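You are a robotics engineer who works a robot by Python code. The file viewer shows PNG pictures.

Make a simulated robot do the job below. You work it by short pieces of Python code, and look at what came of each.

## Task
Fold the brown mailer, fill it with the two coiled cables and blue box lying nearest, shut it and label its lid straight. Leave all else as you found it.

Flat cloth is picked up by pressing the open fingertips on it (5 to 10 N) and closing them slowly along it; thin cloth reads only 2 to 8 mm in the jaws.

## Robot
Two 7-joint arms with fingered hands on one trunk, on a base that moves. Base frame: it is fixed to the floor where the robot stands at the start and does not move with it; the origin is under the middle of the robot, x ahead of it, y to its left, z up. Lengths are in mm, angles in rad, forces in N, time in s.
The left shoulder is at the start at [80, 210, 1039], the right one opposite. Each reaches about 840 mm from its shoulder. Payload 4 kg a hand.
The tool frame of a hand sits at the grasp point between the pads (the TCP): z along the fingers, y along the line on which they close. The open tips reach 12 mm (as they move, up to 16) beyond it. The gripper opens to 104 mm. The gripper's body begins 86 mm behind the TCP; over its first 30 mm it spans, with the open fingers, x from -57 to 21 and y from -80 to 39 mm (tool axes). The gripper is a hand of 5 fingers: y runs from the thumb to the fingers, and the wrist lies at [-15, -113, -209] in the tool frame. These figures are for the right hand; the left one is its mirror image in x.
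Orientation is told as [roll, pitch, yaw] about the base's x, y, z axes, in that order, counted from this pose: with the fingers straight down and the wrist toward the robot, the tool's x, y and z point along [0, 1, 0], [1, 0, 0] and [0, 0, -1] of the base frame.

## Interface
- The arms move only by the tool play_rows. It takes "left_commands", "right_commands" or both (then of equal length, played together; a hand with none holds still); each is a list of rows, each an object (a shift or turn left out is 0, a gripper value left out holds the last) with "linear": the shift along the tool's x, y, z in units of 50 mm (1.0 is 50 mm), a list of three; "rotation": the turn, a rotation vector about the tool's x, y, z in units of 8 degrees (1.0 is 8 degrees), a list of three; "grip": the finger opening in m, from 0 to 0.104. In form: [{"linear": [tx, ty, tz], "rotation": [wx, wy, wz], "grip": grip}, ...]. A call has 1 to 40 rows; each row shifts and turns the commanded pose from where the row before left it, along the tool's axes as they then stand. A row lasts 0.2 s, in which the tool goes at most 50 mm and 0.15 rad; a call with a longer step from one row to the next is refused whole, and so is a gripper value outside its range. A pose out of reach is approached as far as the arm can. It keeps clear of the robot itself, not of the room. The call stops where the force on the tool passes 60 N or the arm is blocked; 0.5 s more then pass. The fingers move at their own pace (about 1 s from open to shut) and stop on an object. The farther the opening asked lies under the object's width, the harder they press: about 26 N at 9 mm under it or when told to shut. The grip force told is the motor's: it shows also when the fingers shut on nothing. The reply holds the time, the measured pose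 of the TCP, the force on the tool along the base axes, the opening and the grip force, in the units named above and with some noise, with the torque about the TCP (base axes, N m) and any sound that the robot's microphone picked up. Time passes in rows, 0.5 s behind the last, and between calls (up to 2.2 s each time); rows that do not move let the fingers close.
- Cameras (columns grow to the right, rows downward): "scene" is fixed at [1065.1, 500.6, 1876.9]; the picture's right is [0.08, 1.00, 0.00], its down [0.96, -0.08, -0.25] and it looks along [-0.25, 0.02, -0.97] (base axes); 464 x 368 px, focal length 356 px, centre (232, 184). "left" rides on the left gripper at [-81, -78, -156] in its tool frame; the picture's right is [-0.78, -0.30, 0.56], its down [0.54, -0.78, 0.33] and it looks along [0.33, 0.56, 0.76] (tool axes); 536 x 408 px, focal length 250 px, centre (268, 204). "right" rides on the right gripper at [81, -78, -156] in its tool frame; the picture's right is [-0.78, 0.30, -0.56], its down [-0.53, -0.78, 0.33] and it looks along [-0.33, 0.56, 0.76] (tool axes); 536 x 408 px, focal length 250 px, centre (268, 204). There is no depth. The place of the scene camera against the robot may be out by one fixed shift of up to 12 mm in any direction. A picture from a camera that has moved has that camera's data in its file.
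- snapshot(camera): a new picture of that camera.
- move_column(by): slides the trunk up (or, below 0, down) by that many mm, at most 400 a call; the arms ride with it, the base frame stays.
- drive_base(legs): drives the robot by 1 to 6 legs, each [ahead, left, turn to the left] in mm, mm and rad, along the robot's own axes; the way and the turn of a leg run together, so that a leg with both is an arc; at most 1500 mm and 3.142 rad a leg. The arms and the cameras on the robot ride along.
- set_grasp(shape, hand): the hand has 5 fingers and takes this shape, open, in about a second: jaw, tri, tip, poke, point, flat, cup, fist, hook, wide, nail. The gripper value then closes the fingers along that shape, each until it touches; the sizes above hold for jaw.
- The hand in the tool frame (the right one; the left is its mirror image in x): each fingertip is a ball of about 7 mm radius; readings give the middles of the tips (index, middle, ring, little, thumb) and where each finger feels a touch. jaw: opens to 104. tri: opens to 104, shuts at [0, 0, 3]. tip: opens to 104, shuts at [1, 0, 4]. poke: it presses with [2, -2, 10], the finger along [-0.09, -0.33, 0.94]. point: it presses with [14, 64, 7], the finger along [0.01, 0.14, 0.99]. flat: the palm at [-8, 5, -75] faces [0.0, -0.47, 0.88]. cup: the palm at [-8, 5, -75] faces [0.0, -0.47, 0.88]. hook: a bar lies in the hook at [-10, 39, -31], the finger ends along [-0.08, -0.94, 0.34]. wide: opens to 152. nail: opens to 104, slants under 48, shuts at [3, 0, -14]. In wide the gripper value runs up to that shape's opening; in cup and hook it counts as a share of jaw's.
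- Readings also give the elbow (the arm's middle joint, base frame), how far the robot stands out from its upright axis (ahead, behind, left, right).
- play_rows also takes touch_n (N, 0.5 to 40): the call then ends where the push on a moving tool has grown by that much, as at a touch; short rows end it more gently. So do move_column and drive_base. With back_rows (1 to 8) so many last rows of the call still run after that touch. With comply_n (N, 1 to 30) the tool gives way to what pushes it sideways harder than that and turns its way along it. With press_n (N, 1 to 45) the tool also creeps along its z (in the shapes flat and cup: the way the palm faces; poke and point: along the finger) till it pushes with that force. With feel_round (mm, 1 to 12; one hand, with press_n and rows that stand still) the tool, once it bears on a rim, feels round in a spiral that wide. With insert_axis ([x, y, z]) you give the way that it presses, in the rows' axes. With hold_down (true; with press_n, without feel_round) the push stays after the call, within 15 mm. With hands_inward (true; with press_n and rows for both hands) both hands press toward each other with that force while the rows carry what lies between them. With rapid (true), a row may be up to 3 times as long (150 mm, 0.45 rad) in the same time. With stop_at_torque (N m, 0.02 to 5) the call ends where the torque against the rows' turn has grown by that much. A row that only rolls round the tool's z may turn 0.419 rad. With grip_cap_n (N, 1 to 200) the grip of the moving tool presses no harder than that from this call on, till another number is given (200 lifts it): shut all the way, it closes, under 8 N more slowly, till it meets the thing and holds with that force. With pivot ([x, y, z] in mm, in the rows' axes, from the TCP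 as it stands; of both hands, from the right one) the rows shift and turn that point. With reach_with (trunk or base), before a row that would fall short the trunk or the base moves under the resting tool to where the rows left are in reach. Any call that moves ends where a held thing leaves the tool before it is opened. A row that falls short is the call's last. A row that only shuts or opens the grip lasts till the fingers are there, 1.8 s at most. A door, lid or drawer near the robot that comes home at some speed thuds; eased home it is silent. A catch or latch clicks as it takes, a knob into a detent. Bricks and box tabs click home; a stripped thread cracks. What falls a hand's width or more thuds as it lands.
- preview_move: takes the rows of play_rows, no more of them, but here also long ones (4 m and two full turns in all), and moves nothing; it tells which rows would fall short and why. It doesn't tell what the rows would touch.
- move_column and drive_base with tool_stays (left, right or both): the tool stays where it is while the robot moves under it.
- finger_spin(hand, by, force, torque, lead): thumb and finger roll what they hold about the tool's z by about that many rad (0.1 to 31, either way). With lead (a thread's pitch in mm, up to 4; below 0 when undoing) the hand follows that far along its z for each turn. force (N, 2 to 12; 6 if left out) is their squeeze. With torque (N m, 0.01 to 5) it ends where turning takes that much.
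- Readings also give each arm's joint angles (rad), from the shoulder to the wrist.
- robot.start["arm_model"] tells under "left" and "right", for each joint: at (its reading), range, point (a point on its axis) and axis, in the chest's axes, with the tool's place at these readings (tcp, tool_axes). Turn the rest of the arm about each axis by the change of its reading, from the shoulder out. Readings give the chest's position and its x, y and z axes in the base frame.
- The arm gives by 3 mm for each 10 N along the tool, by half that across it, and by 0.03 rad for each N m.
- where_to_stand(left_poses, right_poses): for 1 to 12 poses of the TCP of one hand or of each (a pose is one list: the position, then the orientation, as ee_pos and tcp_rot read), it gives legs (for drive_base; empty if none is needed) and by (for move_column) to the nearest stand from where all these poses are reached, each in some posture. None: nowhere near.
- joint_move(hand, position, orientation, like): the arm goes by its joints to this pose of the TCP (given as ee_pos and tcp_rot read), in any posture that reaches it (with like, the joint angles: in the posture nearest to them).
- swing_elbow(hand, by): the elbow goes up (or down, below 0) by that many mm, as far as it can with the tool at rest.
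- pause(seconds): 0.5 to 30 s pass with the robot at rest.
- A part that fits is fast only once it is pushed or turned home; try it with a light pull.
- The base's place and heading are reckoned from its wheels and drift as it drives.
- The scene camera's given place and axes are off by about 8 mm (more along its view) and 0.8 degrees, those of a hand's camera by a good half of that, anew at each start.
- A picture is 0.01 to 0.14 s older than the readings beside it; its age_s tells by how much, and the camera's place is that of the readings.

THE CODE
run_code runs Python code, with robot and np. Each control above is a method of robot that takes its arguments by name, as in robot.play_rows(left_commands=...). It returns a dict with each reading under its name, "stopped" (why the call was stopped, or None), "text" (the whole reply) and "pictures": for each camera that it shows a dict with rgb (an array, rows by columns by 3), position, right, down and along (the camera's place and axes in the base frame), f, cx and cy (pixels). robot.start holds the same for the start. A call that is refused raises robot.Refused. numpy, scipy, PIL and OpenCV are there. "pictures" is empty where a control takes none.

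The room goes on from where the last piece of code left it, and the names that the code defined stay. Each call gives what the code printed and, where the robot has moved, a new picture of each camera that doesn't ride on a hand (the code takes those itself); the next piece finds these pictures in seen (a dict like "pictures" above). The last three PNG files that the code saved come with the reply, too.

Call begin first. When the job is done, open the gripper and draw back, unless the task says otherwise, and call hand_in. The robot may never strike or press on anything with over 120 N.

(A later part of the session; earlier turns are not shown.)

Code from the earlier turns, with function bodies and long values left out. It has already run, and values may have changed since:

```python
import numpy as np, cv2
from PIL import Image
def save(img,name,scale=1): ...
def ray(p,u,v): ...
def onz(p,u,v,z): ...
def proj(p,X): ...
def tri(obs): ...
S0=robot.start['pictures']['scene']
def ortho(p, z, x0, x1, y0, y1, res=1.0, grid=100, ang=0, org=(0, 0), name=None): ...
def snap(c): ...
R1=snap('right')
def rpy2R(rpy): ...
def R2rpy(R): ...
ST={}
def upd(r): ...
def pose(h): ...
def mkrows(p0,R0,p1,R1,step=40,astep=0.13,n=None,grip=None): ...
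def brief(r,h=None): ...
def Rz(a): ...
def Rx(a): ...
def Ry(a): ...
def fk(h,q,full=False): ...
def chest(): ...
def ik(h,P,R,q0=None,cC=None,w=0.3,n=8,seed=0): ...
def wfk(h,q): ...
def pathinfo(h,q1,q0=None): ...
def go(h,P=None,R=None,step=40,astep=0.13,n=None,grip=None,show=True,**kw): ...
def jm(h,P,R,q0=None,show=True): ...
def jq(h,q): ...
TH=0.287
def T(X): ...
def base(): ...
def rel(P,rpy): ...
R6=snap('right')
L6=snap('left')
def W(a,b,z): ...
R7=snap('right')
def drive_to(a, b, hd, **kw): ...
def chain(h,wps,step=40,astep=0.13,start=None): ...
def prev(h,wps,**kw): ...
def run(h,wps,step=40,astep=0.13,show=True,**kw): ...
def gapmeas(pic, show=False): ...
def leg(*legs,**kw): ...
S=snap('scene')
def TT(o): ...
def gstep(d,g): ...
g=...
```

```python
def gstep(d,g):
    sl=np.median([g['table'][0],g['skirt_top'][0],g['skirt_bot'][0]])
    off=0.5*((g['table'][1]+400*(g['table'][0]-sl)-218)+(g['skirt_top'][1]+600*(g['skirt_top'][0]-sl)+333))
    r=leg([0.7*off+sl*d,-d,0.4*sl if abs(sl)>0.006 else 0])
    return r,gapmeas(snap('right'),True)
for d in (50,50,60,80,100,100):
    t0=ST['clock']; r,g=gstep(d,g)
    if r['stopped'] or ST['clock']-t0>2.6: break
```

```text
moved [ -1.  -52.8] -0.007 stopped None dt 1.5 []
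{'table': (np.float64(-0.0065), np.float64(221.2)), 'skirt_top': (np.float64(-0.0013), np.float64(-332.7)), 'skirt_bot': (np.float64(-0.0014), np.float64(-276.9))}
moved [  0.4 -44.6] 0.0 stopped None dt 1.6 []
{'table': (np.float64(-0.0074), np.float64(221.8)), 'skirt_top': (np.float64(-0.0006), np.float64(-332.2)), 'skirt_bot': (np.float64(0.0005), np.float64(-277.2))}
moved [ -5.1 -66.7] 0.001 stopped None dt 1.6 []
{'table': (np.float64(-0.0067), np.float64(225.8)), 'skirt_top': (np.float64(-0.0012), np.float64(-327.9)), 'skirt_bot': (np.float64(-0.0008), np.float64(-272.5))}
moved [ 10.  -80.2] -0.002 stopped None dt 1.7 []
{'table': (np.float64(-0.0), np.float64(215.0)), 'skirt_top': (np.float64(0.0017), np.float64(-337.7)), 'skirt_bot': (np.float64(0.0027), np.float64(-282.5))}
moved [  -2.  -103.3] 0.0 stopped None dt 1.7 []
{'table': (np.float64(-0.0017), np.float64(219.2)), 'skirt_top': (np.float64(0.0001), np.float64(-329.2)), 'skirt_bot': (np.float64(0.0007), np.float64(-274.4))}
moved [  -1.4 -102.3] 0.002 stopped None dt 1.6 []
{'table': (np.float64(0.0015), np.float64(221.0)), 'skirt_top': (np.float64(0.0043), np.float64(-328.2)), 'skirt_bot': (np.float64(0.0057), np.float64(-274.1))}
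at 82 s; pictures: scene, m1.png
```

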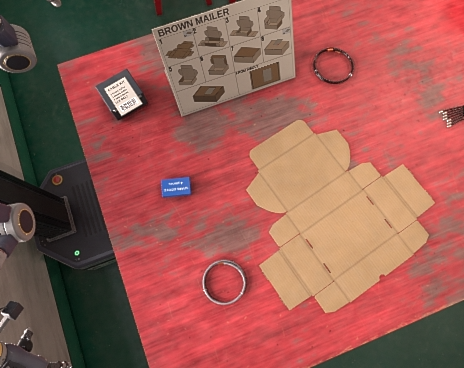

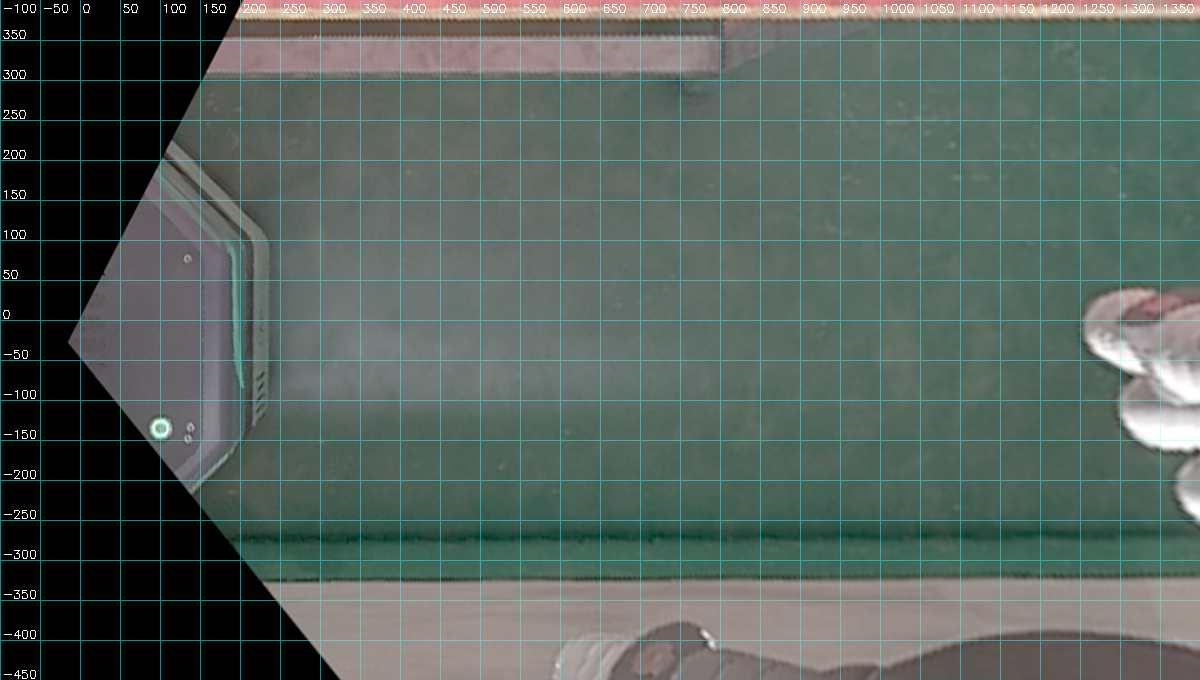

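```python
S=snap('scene')
b,h=base(); print(T(b),h-TH)
print([T(onz(S,u,v,280))[:2] for u,v in [(77,253),(57,180)]])
Sb=None
for hh in('left','right'): print(hh,T(pose(hh)[0]),ST[hh+'_tcp_rot'],ST[hh+'_joint angles'])
Lx=snap('left'); save(Lx['rgb'],'l.png',2)
Rx_=snap('right'); save(Rx_['rgb'],'r.png',2)
```

```text
[ 672. -316.    0.] 1.637
[array([ 822., -423.]), array([ 464., -422.])]
left [ 496.  109. 1251.] [0.005, -0.547, 1.669] [0.031, 0.513, 0.005, 2.477, 0.274, -1.801, -0.047]
right [1188. -194.  998.] [0.005, 0.153, 0.808] [1.566, 0.105, 0.199, 2.053, 0.279, -1.745, -0.545]
at 82 s; pictures: l.png, r.png
```

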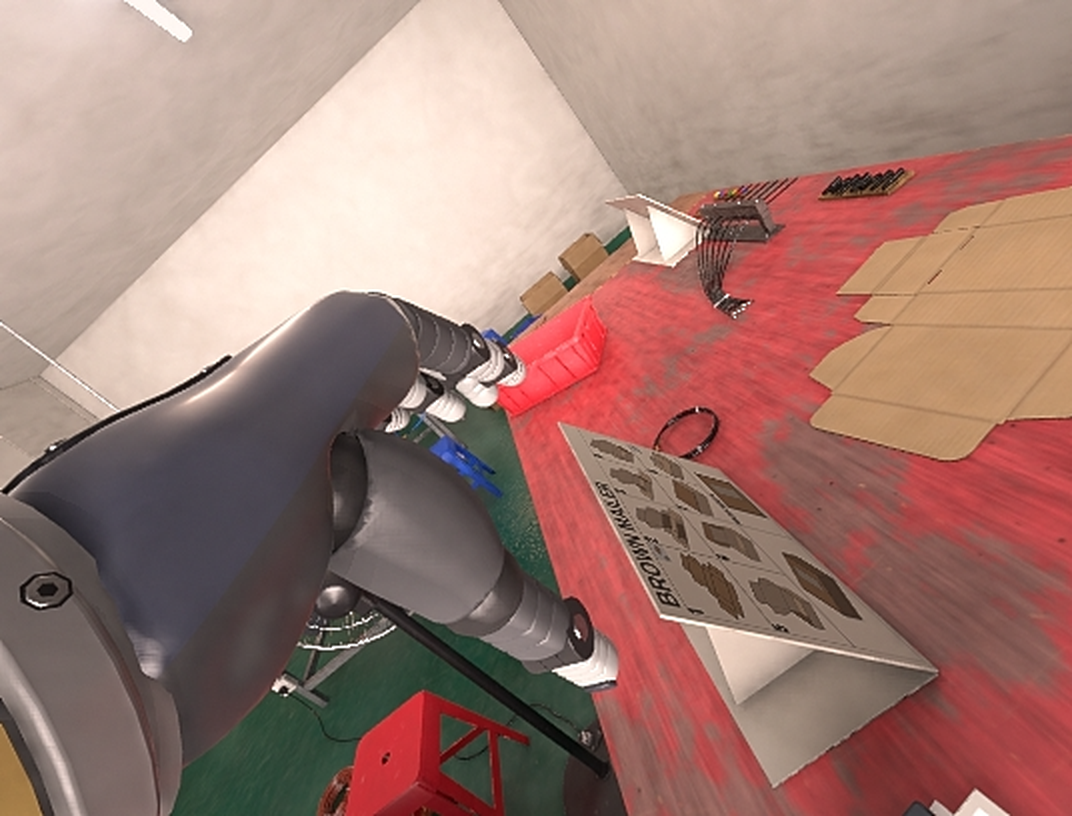

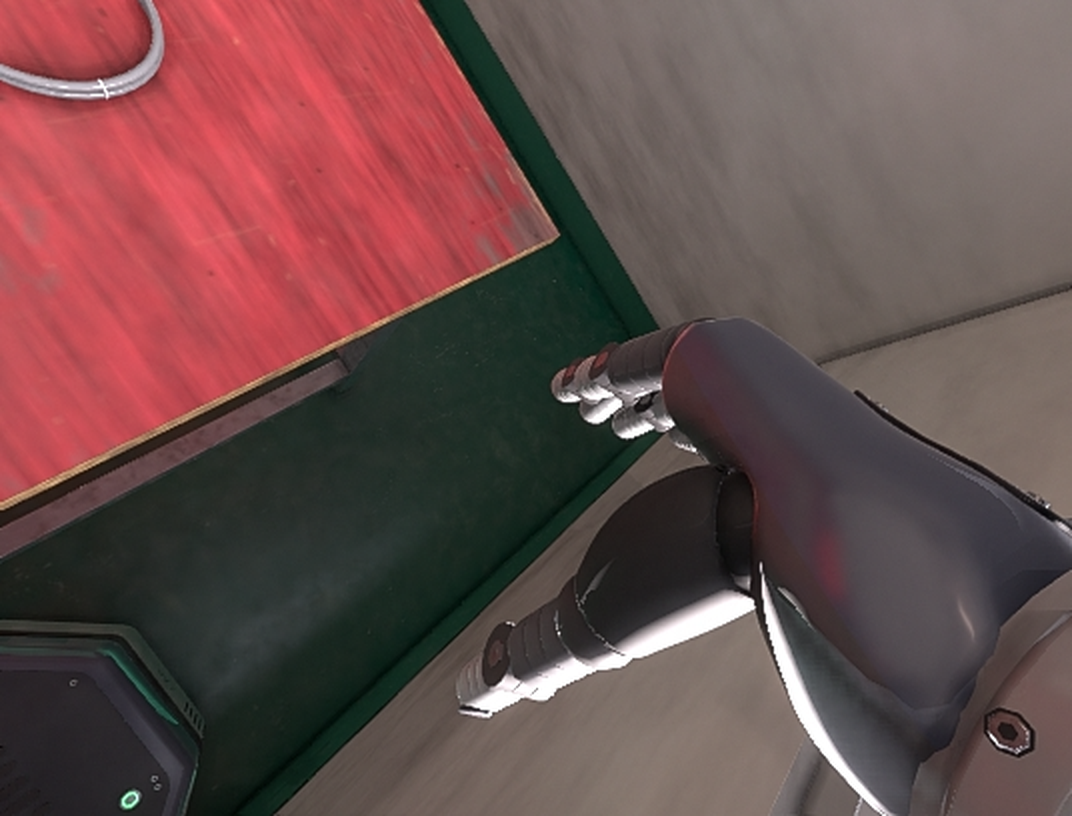

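```python
FR={'th':ST['robot x, y, heading'][2]-np.pi/2+0.003,'o':np.zeros(3)}
c=onz(Rx_,557/2,236/2,765); b,h=base()
print('corner rel base',Rz(-FR['th'])@(c-b))
FR['o']=c-Rz(FR['th'])@np.array([1478,-135,765.]); FR['o'][2]=0
def W(a,b=None,z=None):
    v=np.array([a,b,z],float) if b is not None else np.array(a,float)
    return Rz(FR['th'])@v+FR['o']
def Tf(X): return Rz(-FR['th'])@(np.array(X,float)-FR['o'])
def T(X): return np.round(Tf(X),1)
def WR(rpy): return Rz(FR['th'])@rpy2R(rpy)
def tpose(h):
    p,R=pose(h); return Tf(p), R2rpy(Rz(-FR['th'])@R)
def tortho(p,z,a0,a1,b0,b1,res=1.0,grid=50,name=None): return ortho(p,z,a0,a1,b0,b1,res,grid,ang=FR['th'],org=FR['o'][:2],name=name)
print(T(b),FR)
wps=[(W(1100,50,1080),WR([0,-0.2,1.2])),(W(900,330,1080),WR([0,-0.3,2.6]))]
if prev('right',wps):
    run('right',wps); Ra=snap('right'); save(Ra['rgb'],'r.png',2)
```

```text
corner rel base [833.86005881 222.10042382 765.        ]
[ 644.1 -357.1    0. ] {'th': 0.3562036732051034, 'o': array([ 6.06677453, -3.13935375,  0.        ])}
20 every row is in reach
right pos [731.7, 618.7, 1079.1] rot [-0.008, -0.298, 2.964] F [0.5, 0.6, 0.8] w 103.7 gf 0.0
   q [0.438, 1.164, -0.328, 0.51, 1.218, -1.41, -1.361] elbow [ 974.6  -38.2 1206.3]
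at 86 s; pictures: scene, r.png
```

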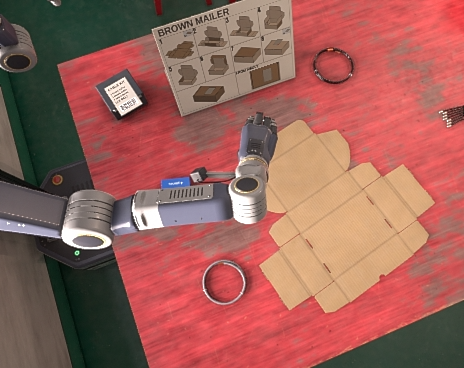

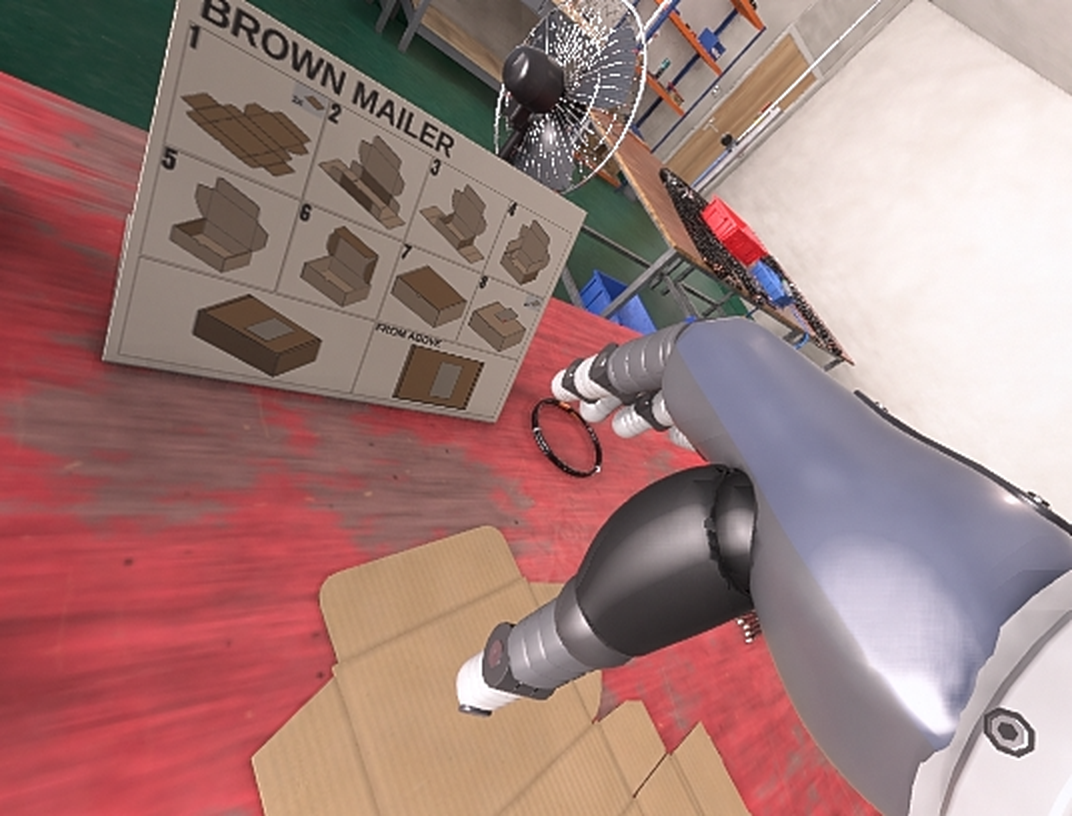

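```python
wps=[(W(740,330,960),WR([0,-0.3,2.45]))]
if prev('right',wps):
    run('right',wps); Rb=snap('right'); save(Rb['rgb'],'r.png',2.5)
```

```text
5 every row is in reach
right pos [582.8, 562.5, 960.2] rot [0.007, -0.298, 2.8] F [0.0, 0.5, 0.3] w 103.7 gf 0.0
   q [0.194, 0.838, -0.396, 0.712, 1.112, -0.944, -1.115] elbow [ 901.   -72.3 1128.6]
at 88 s; pictures: scene, r.png
```

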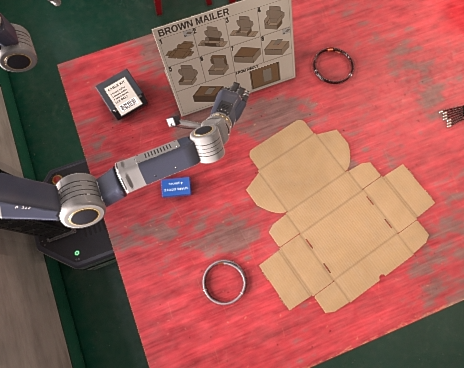

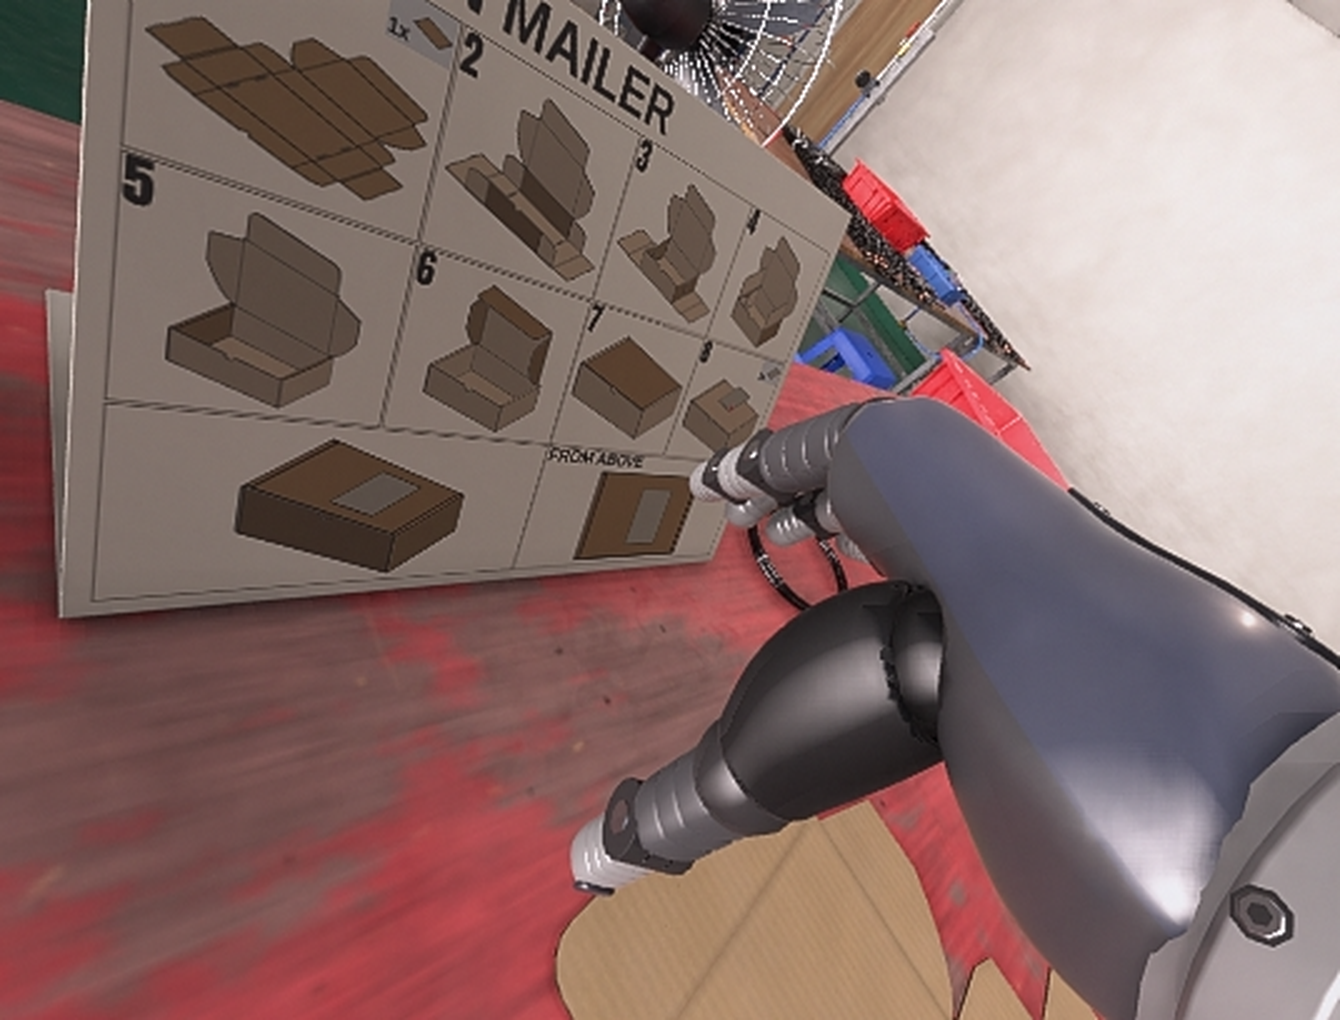

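```python
def rect(p,uv,w,h,name):
    Hm=cv2.getPerspectiveTransform(np.float32([[0,0],[w,0],[w,h],[0,h]]),np.float32(uv)-0.5)
    im=cv2.warpPerspective(p['rgb'],Hm,(w,h),flags=cv2.INTER_LANCZOS4|cv2.WARP_INVERSE_MAP)
    Image.fromarray(np.clip(im*1.4,0,255).astype(np.uint8)).save(name)
A=tri([(Ra,587/2,211/2),(Rb,851/2.5,213/2.5)])[0];B=tri([(Ra,497/2,422/2),(Rb,712/2.5,562/2.5)])[0];C=tri([(Ra,104/2,361/2),(Rb,61/2.5,617/2.5)])[0]
D=C+(A-B); print(T(A),T(B),T(C))
rect(Rb,proj(Rb,[D,A,B,C]),1400,1000,'a.png'); rect(Ra,proj(Ra,[D,A,B,C]),1400,1000,'b.png')
```

```text
[ 468.6  637.5 1025.6] [623.4 634.3 764.1] [616.3 211.5 760.8]
at 88 s; pictures: a.png, b.png
```

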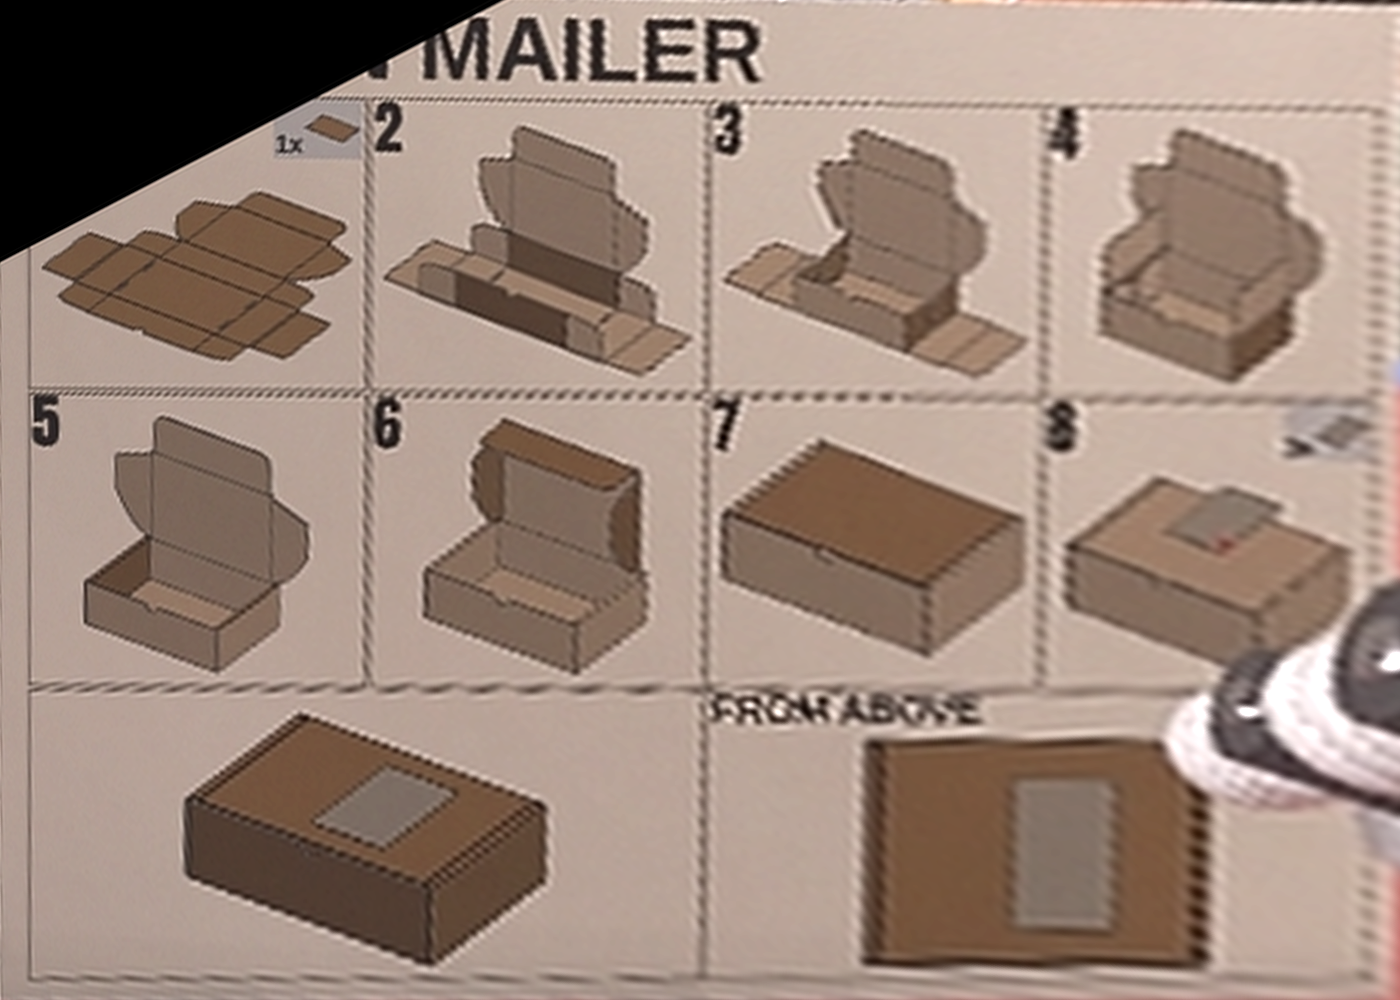

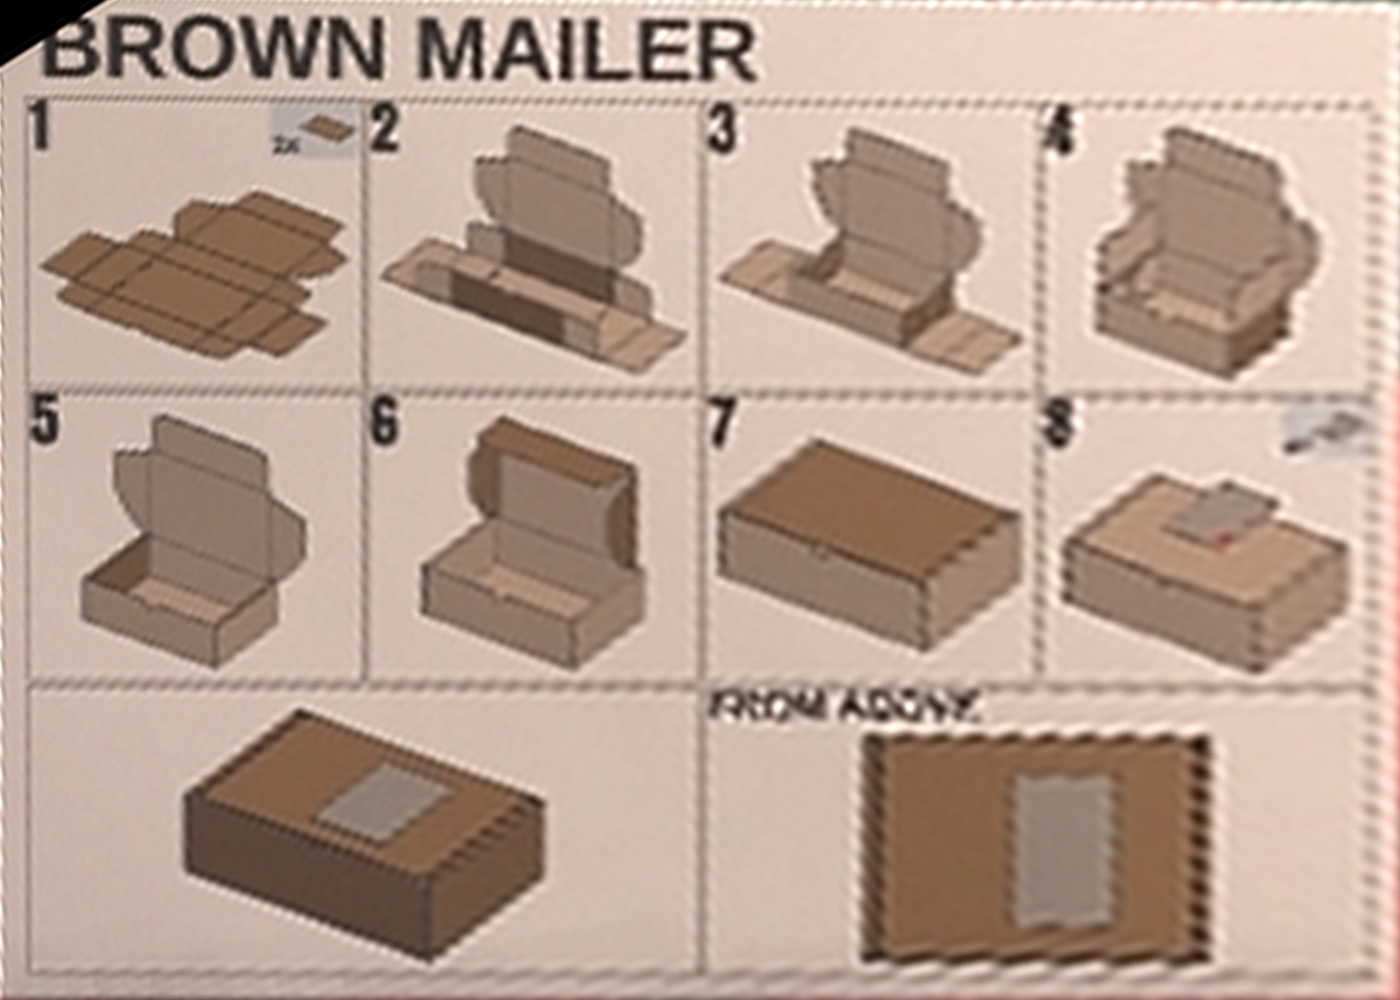

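```python
b,h=base()
GP=np.array([102.,-531,1000]); 
P,R=rel(GP,[0,0.152,-1.122])
run('right',[(W(900,300,1080),WR([0,-0.3,2.4])),(W(1100,50,1080),WR([0,-0.2,1.2])),(P,R)])
g=gapmeas(snap('right'),True)
for d in (-100,-100,-100,-100,-100,-100,-100):
    t0=ST['clock']; r,g=gstep(d,g)
    if r['stopped'] or ST['clock']-t0>2.6: break
print(T(base()[0]))
```

```text
right pos [1198.2, 167.1, 1000.5] rot [0.003, 0.151, 0.8] F [-0.5, 1.3, -0.1] w 103.7 gf 0.1
   q [1.473, 0.138, 0.232, 2.026, 0.241, -1.737, -0.49] elbow [ 873.6 -272.2 1041.9]
{'table': (np.float64(-0.0037), np.float64(223.1)), 'skirt_top': (np.float64(-0.0006), np.float64(-329.6)), 'skirt_bot': (np.float64(-0.0005), np.float64(-273.2))}
moved [  6.7 102.2] -0.001 stopped None dt 1.7 []
{'table': (np.float64(0.0052), np.float64(210.7)), 'skirt_top': (np.float64(0.0063), np.float64(-342.7)), 'skirt_bot': (np.float64(0.0081), np.float64(-286.9))}
moved [-10.4 103.4] 0.003 stopped None dt 1.8 []
{'table': (np.float64(0.0004), np.float64(222.8)), 'skirt_top': (np.float64(0.0033), np.float64(-328.9)), 'skirt_bot': (np.float64(0.0047), np.float64(-273.1))}
moved [  1.1 102.2] 0.007 stopped None dt 1.7 []
{'table': (np.float64(-0.0086), np.float64(222.0)), 'skirt_top': (np.float64(-0.004), np.float64(-331.4)), 'skirt_bot': (np.float64(-0.0023), np.float64(-275.6))}
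moved [-1.9 99.3] 0.001 stopped None dt 1.8 []
{'table': (np.float64(-0.006), np.float64(221.8)), 'skirt_top': (np.float64(-0.0), np.float64(-334.0)), 'skirt_bot': (np.float64(-0.001), np.float64(-275.4))}
moved [  6.2 102.6] 0.004 stopped None dt 1.7 []
{'table': (np.float64(-0.0077), np.float64(215.9)), 'skirt_top': (np.float64(-0.0027), np.float64(-340.9)), 'skirt_bot': (np.float64(-0.0021), np.float64(-282.9))}
moved [ -5.1 106.6] 0.004 stopped None dt 1.8 []
{'table': (np.float64(-0.0055), np.float64(218.2)), 'skirt_top': (np.float64(-0.0054), np.float64(-332.6)), 'skirt_bot': (np.float64(-0.0034), np.float64(-277.0))}
moved [ 1.4 99.7] 0.004 stopped None dt 1.8 []
{'table': (np.float64(-0.0103), np.float64(216.1)), 'skirt_top': (np.float64(-0.0097), np.float64(-336.4)), 'skirt_bot': (np.float64(-0.0082), np.float64(-279.3))}
[ -72.  -362.3    0. ]
at 106 s; pictures: scene, m1.png
```

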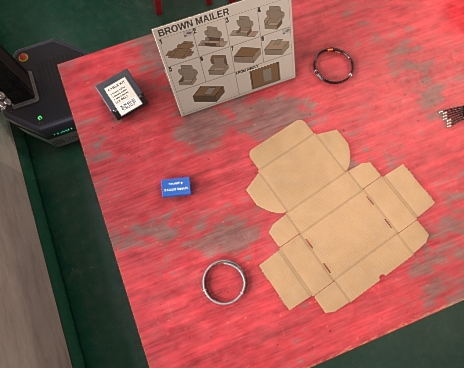

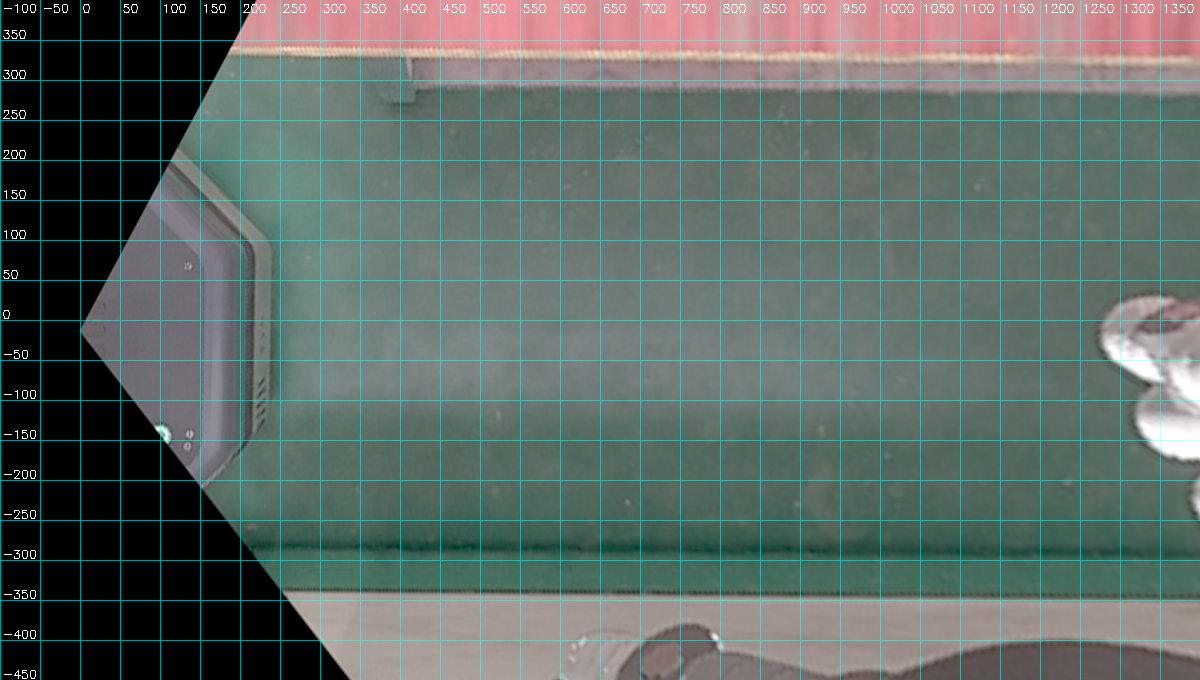

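```python
b,h=base(); FR['th']=h-np.pi/2-0.008; FR['o']=b-Rz(FR['th'])@np.array([-53,-354,0.])
run('right',[rel([420,-380,1150],[0,-0.3,-0.4]),rel([480,-200,1260],[0,-0.5,0.1])])
def drive_to(a,b,hd=None,**kw):
    p,h=base(); d=Rz(-h)@(W(a,b,0)-p); dh=0 if hd is None else (FR['th']+hd-h+np.pi)%(2*np.pi)-np.pi
    legs=[]
    if np.hypot(*d[:2])>0.5: legs.append([float(d[0]),float(d[1]),0.])
    if abs(dh)>0.001: legs.append([0,0,float(dh)])
    t0=ST['clock']; r=upd(robot.drive_base(legs=legs,**kw)); p,h=base()
    print('base',T(p)[:2],round(h-FR['th'],4),'stopped',r['stopped'],'dt',round(r['clock']-t0,1),r['stands out']); return r
drive_to(-40,20,0.1)
run('left',[rel([480,200,1200],[0,-0.1,0.3])])
Lx=snap('left'); save(Lx['rgb'],'l.png',2)
```

```text
right pos [77.4, 154.0, 1259.3] rot [0.001, -0.502, 2.043] F [-0.6, -0.1, 0.8] w 103.7 gf 0.1
   q [0.513, 0.695, -0.414, 2.3, 0.37, -1.728, 0.192] elbow [ 249.5 -121.4 1101. ]
base [-44.2  29.2] 0.0728 stopped None dt 6.2 [547.0, 270.0, 276.0, 365.0]
left pos [284.3, 377.1, 1200.0] rot [-0.003, -0.098, 0.742] F [0.9, 0.2, 0.6] w 103.7 gf 0.3
   q [-0.387, 0.763, 0.302, 2.084, -0.518, -2.018, -0.033] elbow [ 208.   177.2 1112.7]
at 117 s; pictures: scene, l.png
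```

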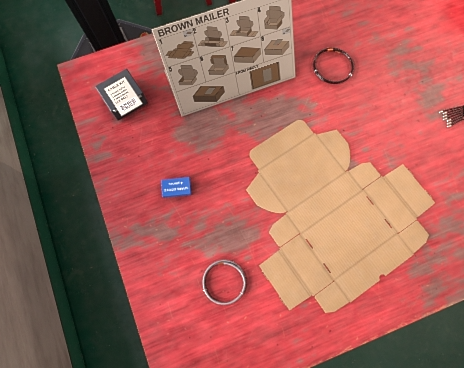

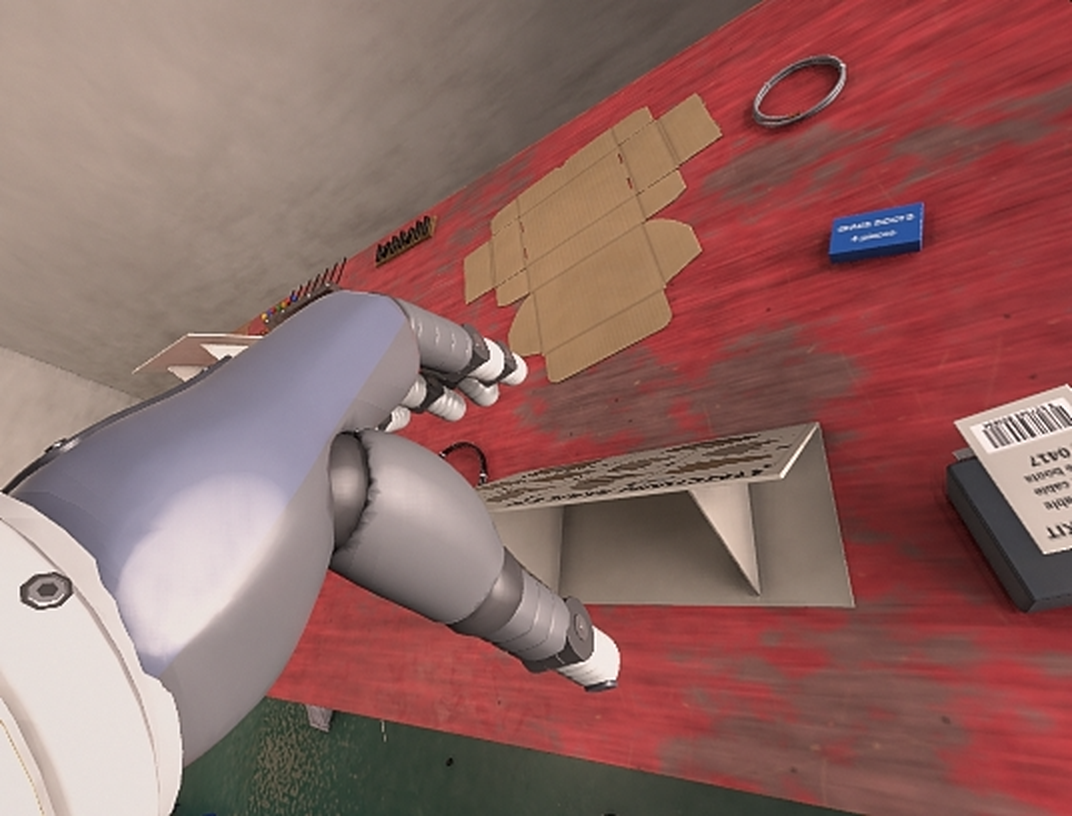

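```python
ZT=763.
def Sab(u,v,z=None): return (Rz(-TH)@onz(S0,u/3,v/3,ZT if z is None else z))
LM={'signC':Sab(545,348),'blankFL':Sab(868,932),'blankRL':Sab(778,797),'blankRR':Sab(1210,492),'blankFR':Sab(1306,608),'dustL':Sab(738,571),'silver':Sab(673,846,768),'black':Sab(1000,197,768),'signB':Sab(886,232)}
print({k:np.round(v) for k,v in LM.items()})
def anchor(pic,obs,sc=2):
    A=np.array([LM[k][:2] for k in obs]); B=np.array([onz(pic,u/sc,v/sc,LM[k][2])[:2] for k,(u,v) in obs.items()])
    a0,b0=A.mean(0),B.mean(0); H=(A-a0).T@(B-b0); th=np.arctan2(H[0,1]-H[1,0],H[0,0]+H[1,1])
    o=b0-Rz(th)[:2,:2]@a0; res=B-(A@Rz(th)[:2,:2].T+o)
    old=T(base()[0]),base()[1]-FR['th']
    FR['th']=th;FR['o']=np.array([*o,0.]); print('res',np.round(res,1).tolist(),'base was',old,'now',T(base()[0]),base()[1]-th)
anchor(Lx,{'signC':(820,422),'blankFL':(697,94),'blankRL':(722,134),'blankRR':(466,304),'dustL':(703,251),'silver':(800,91)})
```

```text
{'signC': array([609., 211., 763.]), 'blankFL': array([1316.,  301.,  763.]), 'blankRL': array([1164.,  268.,  763.]), 'blankRR': array([1035.,  832.,  763.]), 'blankFR': array([1187.,  866.,  763.]), 'dustL': array([930., 318., 763.]), 'silver': array([1170.,  151.,  768.]), 'black': array([623., 772., 768.]), 'signB': array([614., 631., 763.])}
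res [[6.7, 3.2], [-7.4, -1.9], [2.2, 2.4], [1.0, -2.0], [-1.9, 1.0], [-0.5, -2.8]] base was (array([-44.2,  29.2,   0. ]), 0.07379632679489662) now [-52.2  26.7   0. ] 0.0939847451209006
at 117 s; pictures: none, as the robot has not moved
```

```python
drive_to(-10,320,0.05)
wps=[(W(480,760,1130),WR([0,-0.1,0.1]))]
if prev('left',wps): run('left',wps)
Lx=snap('left'); save(Lx['rgb'],'l.png',2); print(ST['stands out'])
```

```text
base [ -5.1 327.2] 0.054 stopped None dt 2.6 [547.0, 270.0, 295.0, 364.0]
6 every row is in reach
left pos [185.9, 863.0, 1130.8] rot [0.005, -0.1, 0.451] F [0.8, 0.2, 0.1] w 103.7 gf 0.1
   q [0.164, 0.747, 0.606, 1.751, 0.061, -1.792, -0.681] elbow [ 251.1  568.6 1112.8]
[579.0, 270.0, 470.0, 365.0]
at 122 s; pictures: scene, l.png
```

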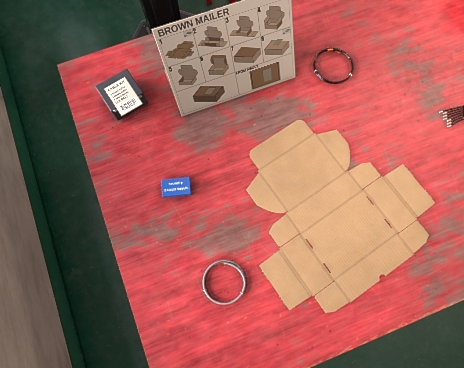

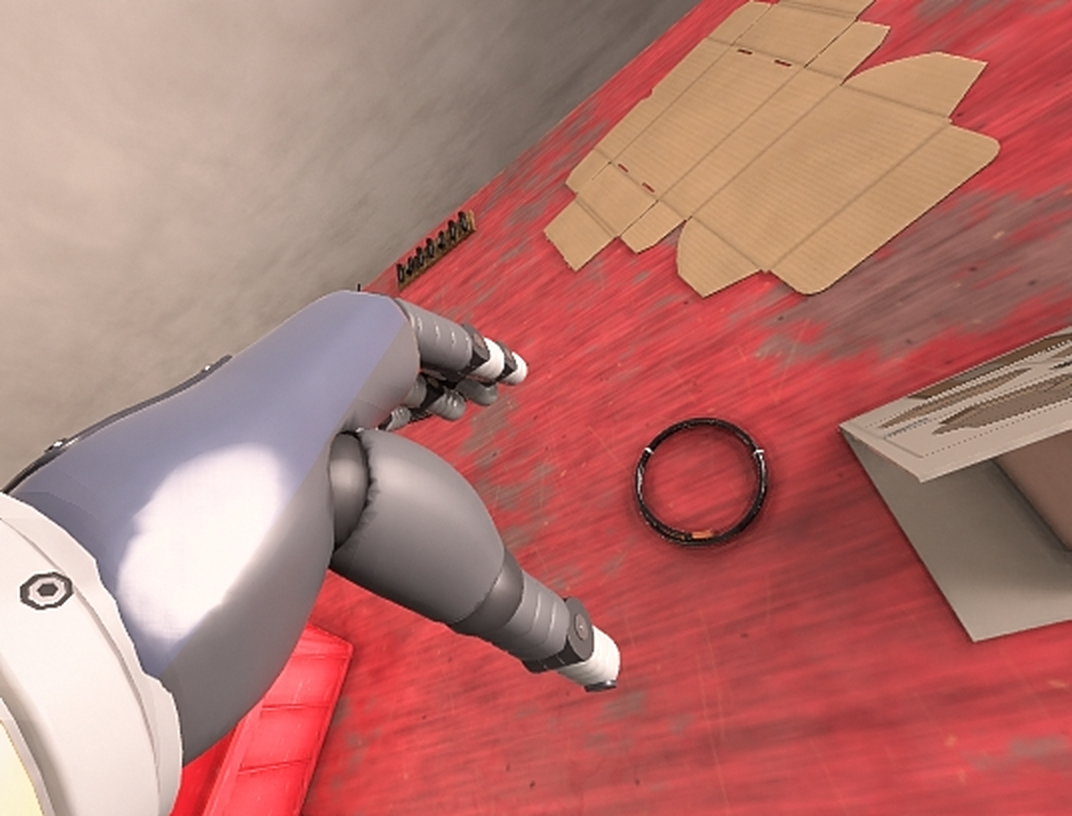

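```python
anchor(Lx,{'signB':(840,427),'blankRR':(576,270),'blankFR':(544,233),'dustL':(986,62),'black':(701,481)})
run('left',[(W(500,810,1130),WR([0,-0.1,-0.15]))])
r=upd(robot.move_column(by=-120)); print(r['stopped'],T(r['left_elbow']),T(r['right_ee_pos']))
La=snap('left')
wps=[(W(545,805,880),WR([0,0,-0.25]))]
if prev('left',wps): run('left',wps)
Lb=snap('left'); save(Lb['rgb'],'l.png',2); tortho(Lb,768,500,760,640,900,0.3,20,'m1.png')
```

```text
res [[3.0, 3.2], [5.2, -1.0], [-8.0, -5.5], [0.4, 2.7], [-0.6, 0.6]] base was (array([ -5.1, 327.1,   0. ]), np.float64(0.053984745120900623)) now [ -6.  329.8   0. ] 0.04165907934589397
left pos [182.3, 917.5, 1129.3] rot [-0.008, -0.096, 0.205] F [1.0, -0.2, 0.4] w 103.7 gf 0.1
   q [0.365, 0.916, 0.607, 1.422, 0.171, -1.84, -0.979] elbow [ 277.3  620.6 1146.6]
None [ 281.4  621.3 1027.6] [ 484.4  148.9 1139.9]
4 every row is in reach
left pos [227.1, 927.0, 879.7] rot [0.002, -0.006, 0.11] F [-0.6, 0.1, 0.7] w 103.7 gf 0.1
   q [0.354, 0.822, 0.569, 1.077, 0.175, -1.503, -1.107] elbow [ 262.3  609.2 1006.6]
at 127 s; pictures: scene, l.png, m1.png
```

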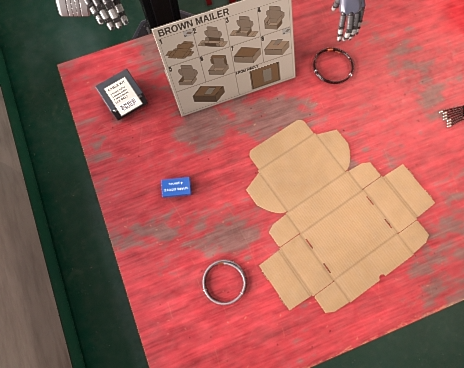

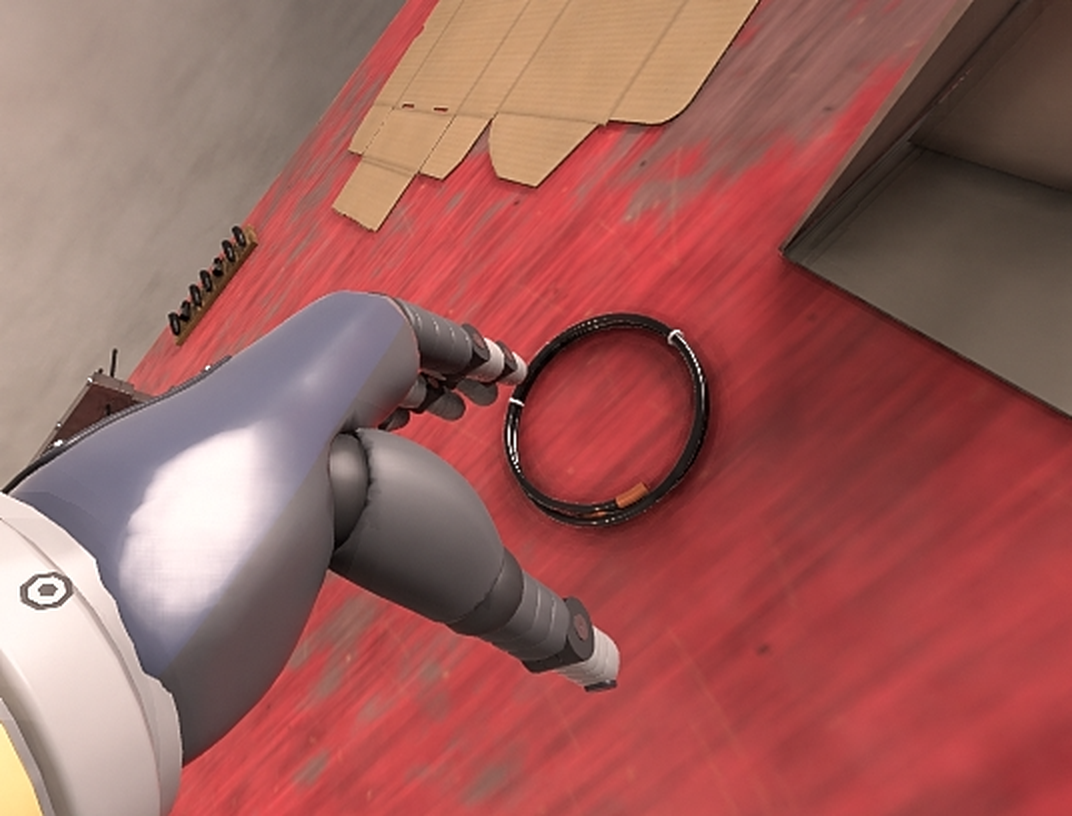

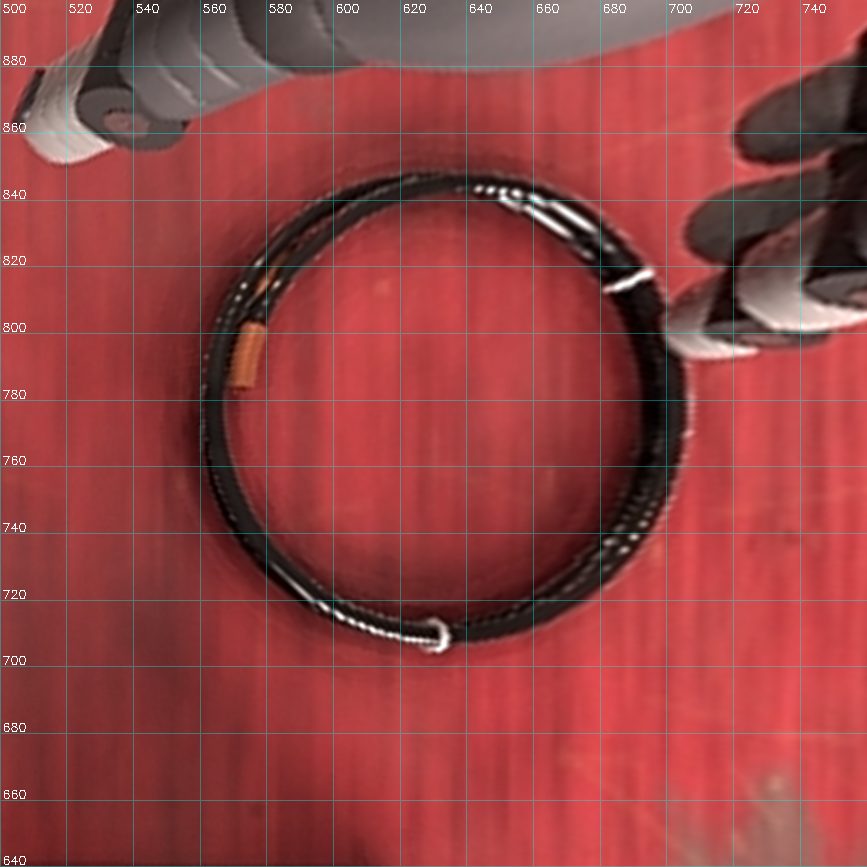

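```python
r=upd(robot.set_grasp(shape='tri',hand='left')); print(r['left_fingertips'])
r=run('left',[(W(566,778,810),WR([0,0,-0.03]),0.05)]); print(r['left_fingertips'])
Lc=snap('left'); save(Lc['rgb'],'l.png',2); tortho(Lc,770,500,760,640,900,0.3,20,'m1.png')
```

```text
[[-7.4, 58.2, 3.3], [8.8, 59.0, 4.0], [24.6, -7.1, -51.6], [36.5, -9.4, -54.7], [0.3, -58.8, 1.2]]
left pos [255.0, 911.4, 810.3] rot [0.002, 0.007, 0.333] F [-0.5, -0.6, -0.1] w 53.7 gf 2.0
   q [0.223, 0.709, 0.62, 1.026, 0.094, -1.199, -0.892] elbow [245.1 577.2 985.2]
[[-8.9, 33.1, 4.1], [9.1, 34.2, 4.2], [25.1, -6.6, -54.9], [36.3, -9.9, -61.6], [-0.5, -35.3, 2.4]]
at 129 s; pictures: scene, l.png, m1.png
```

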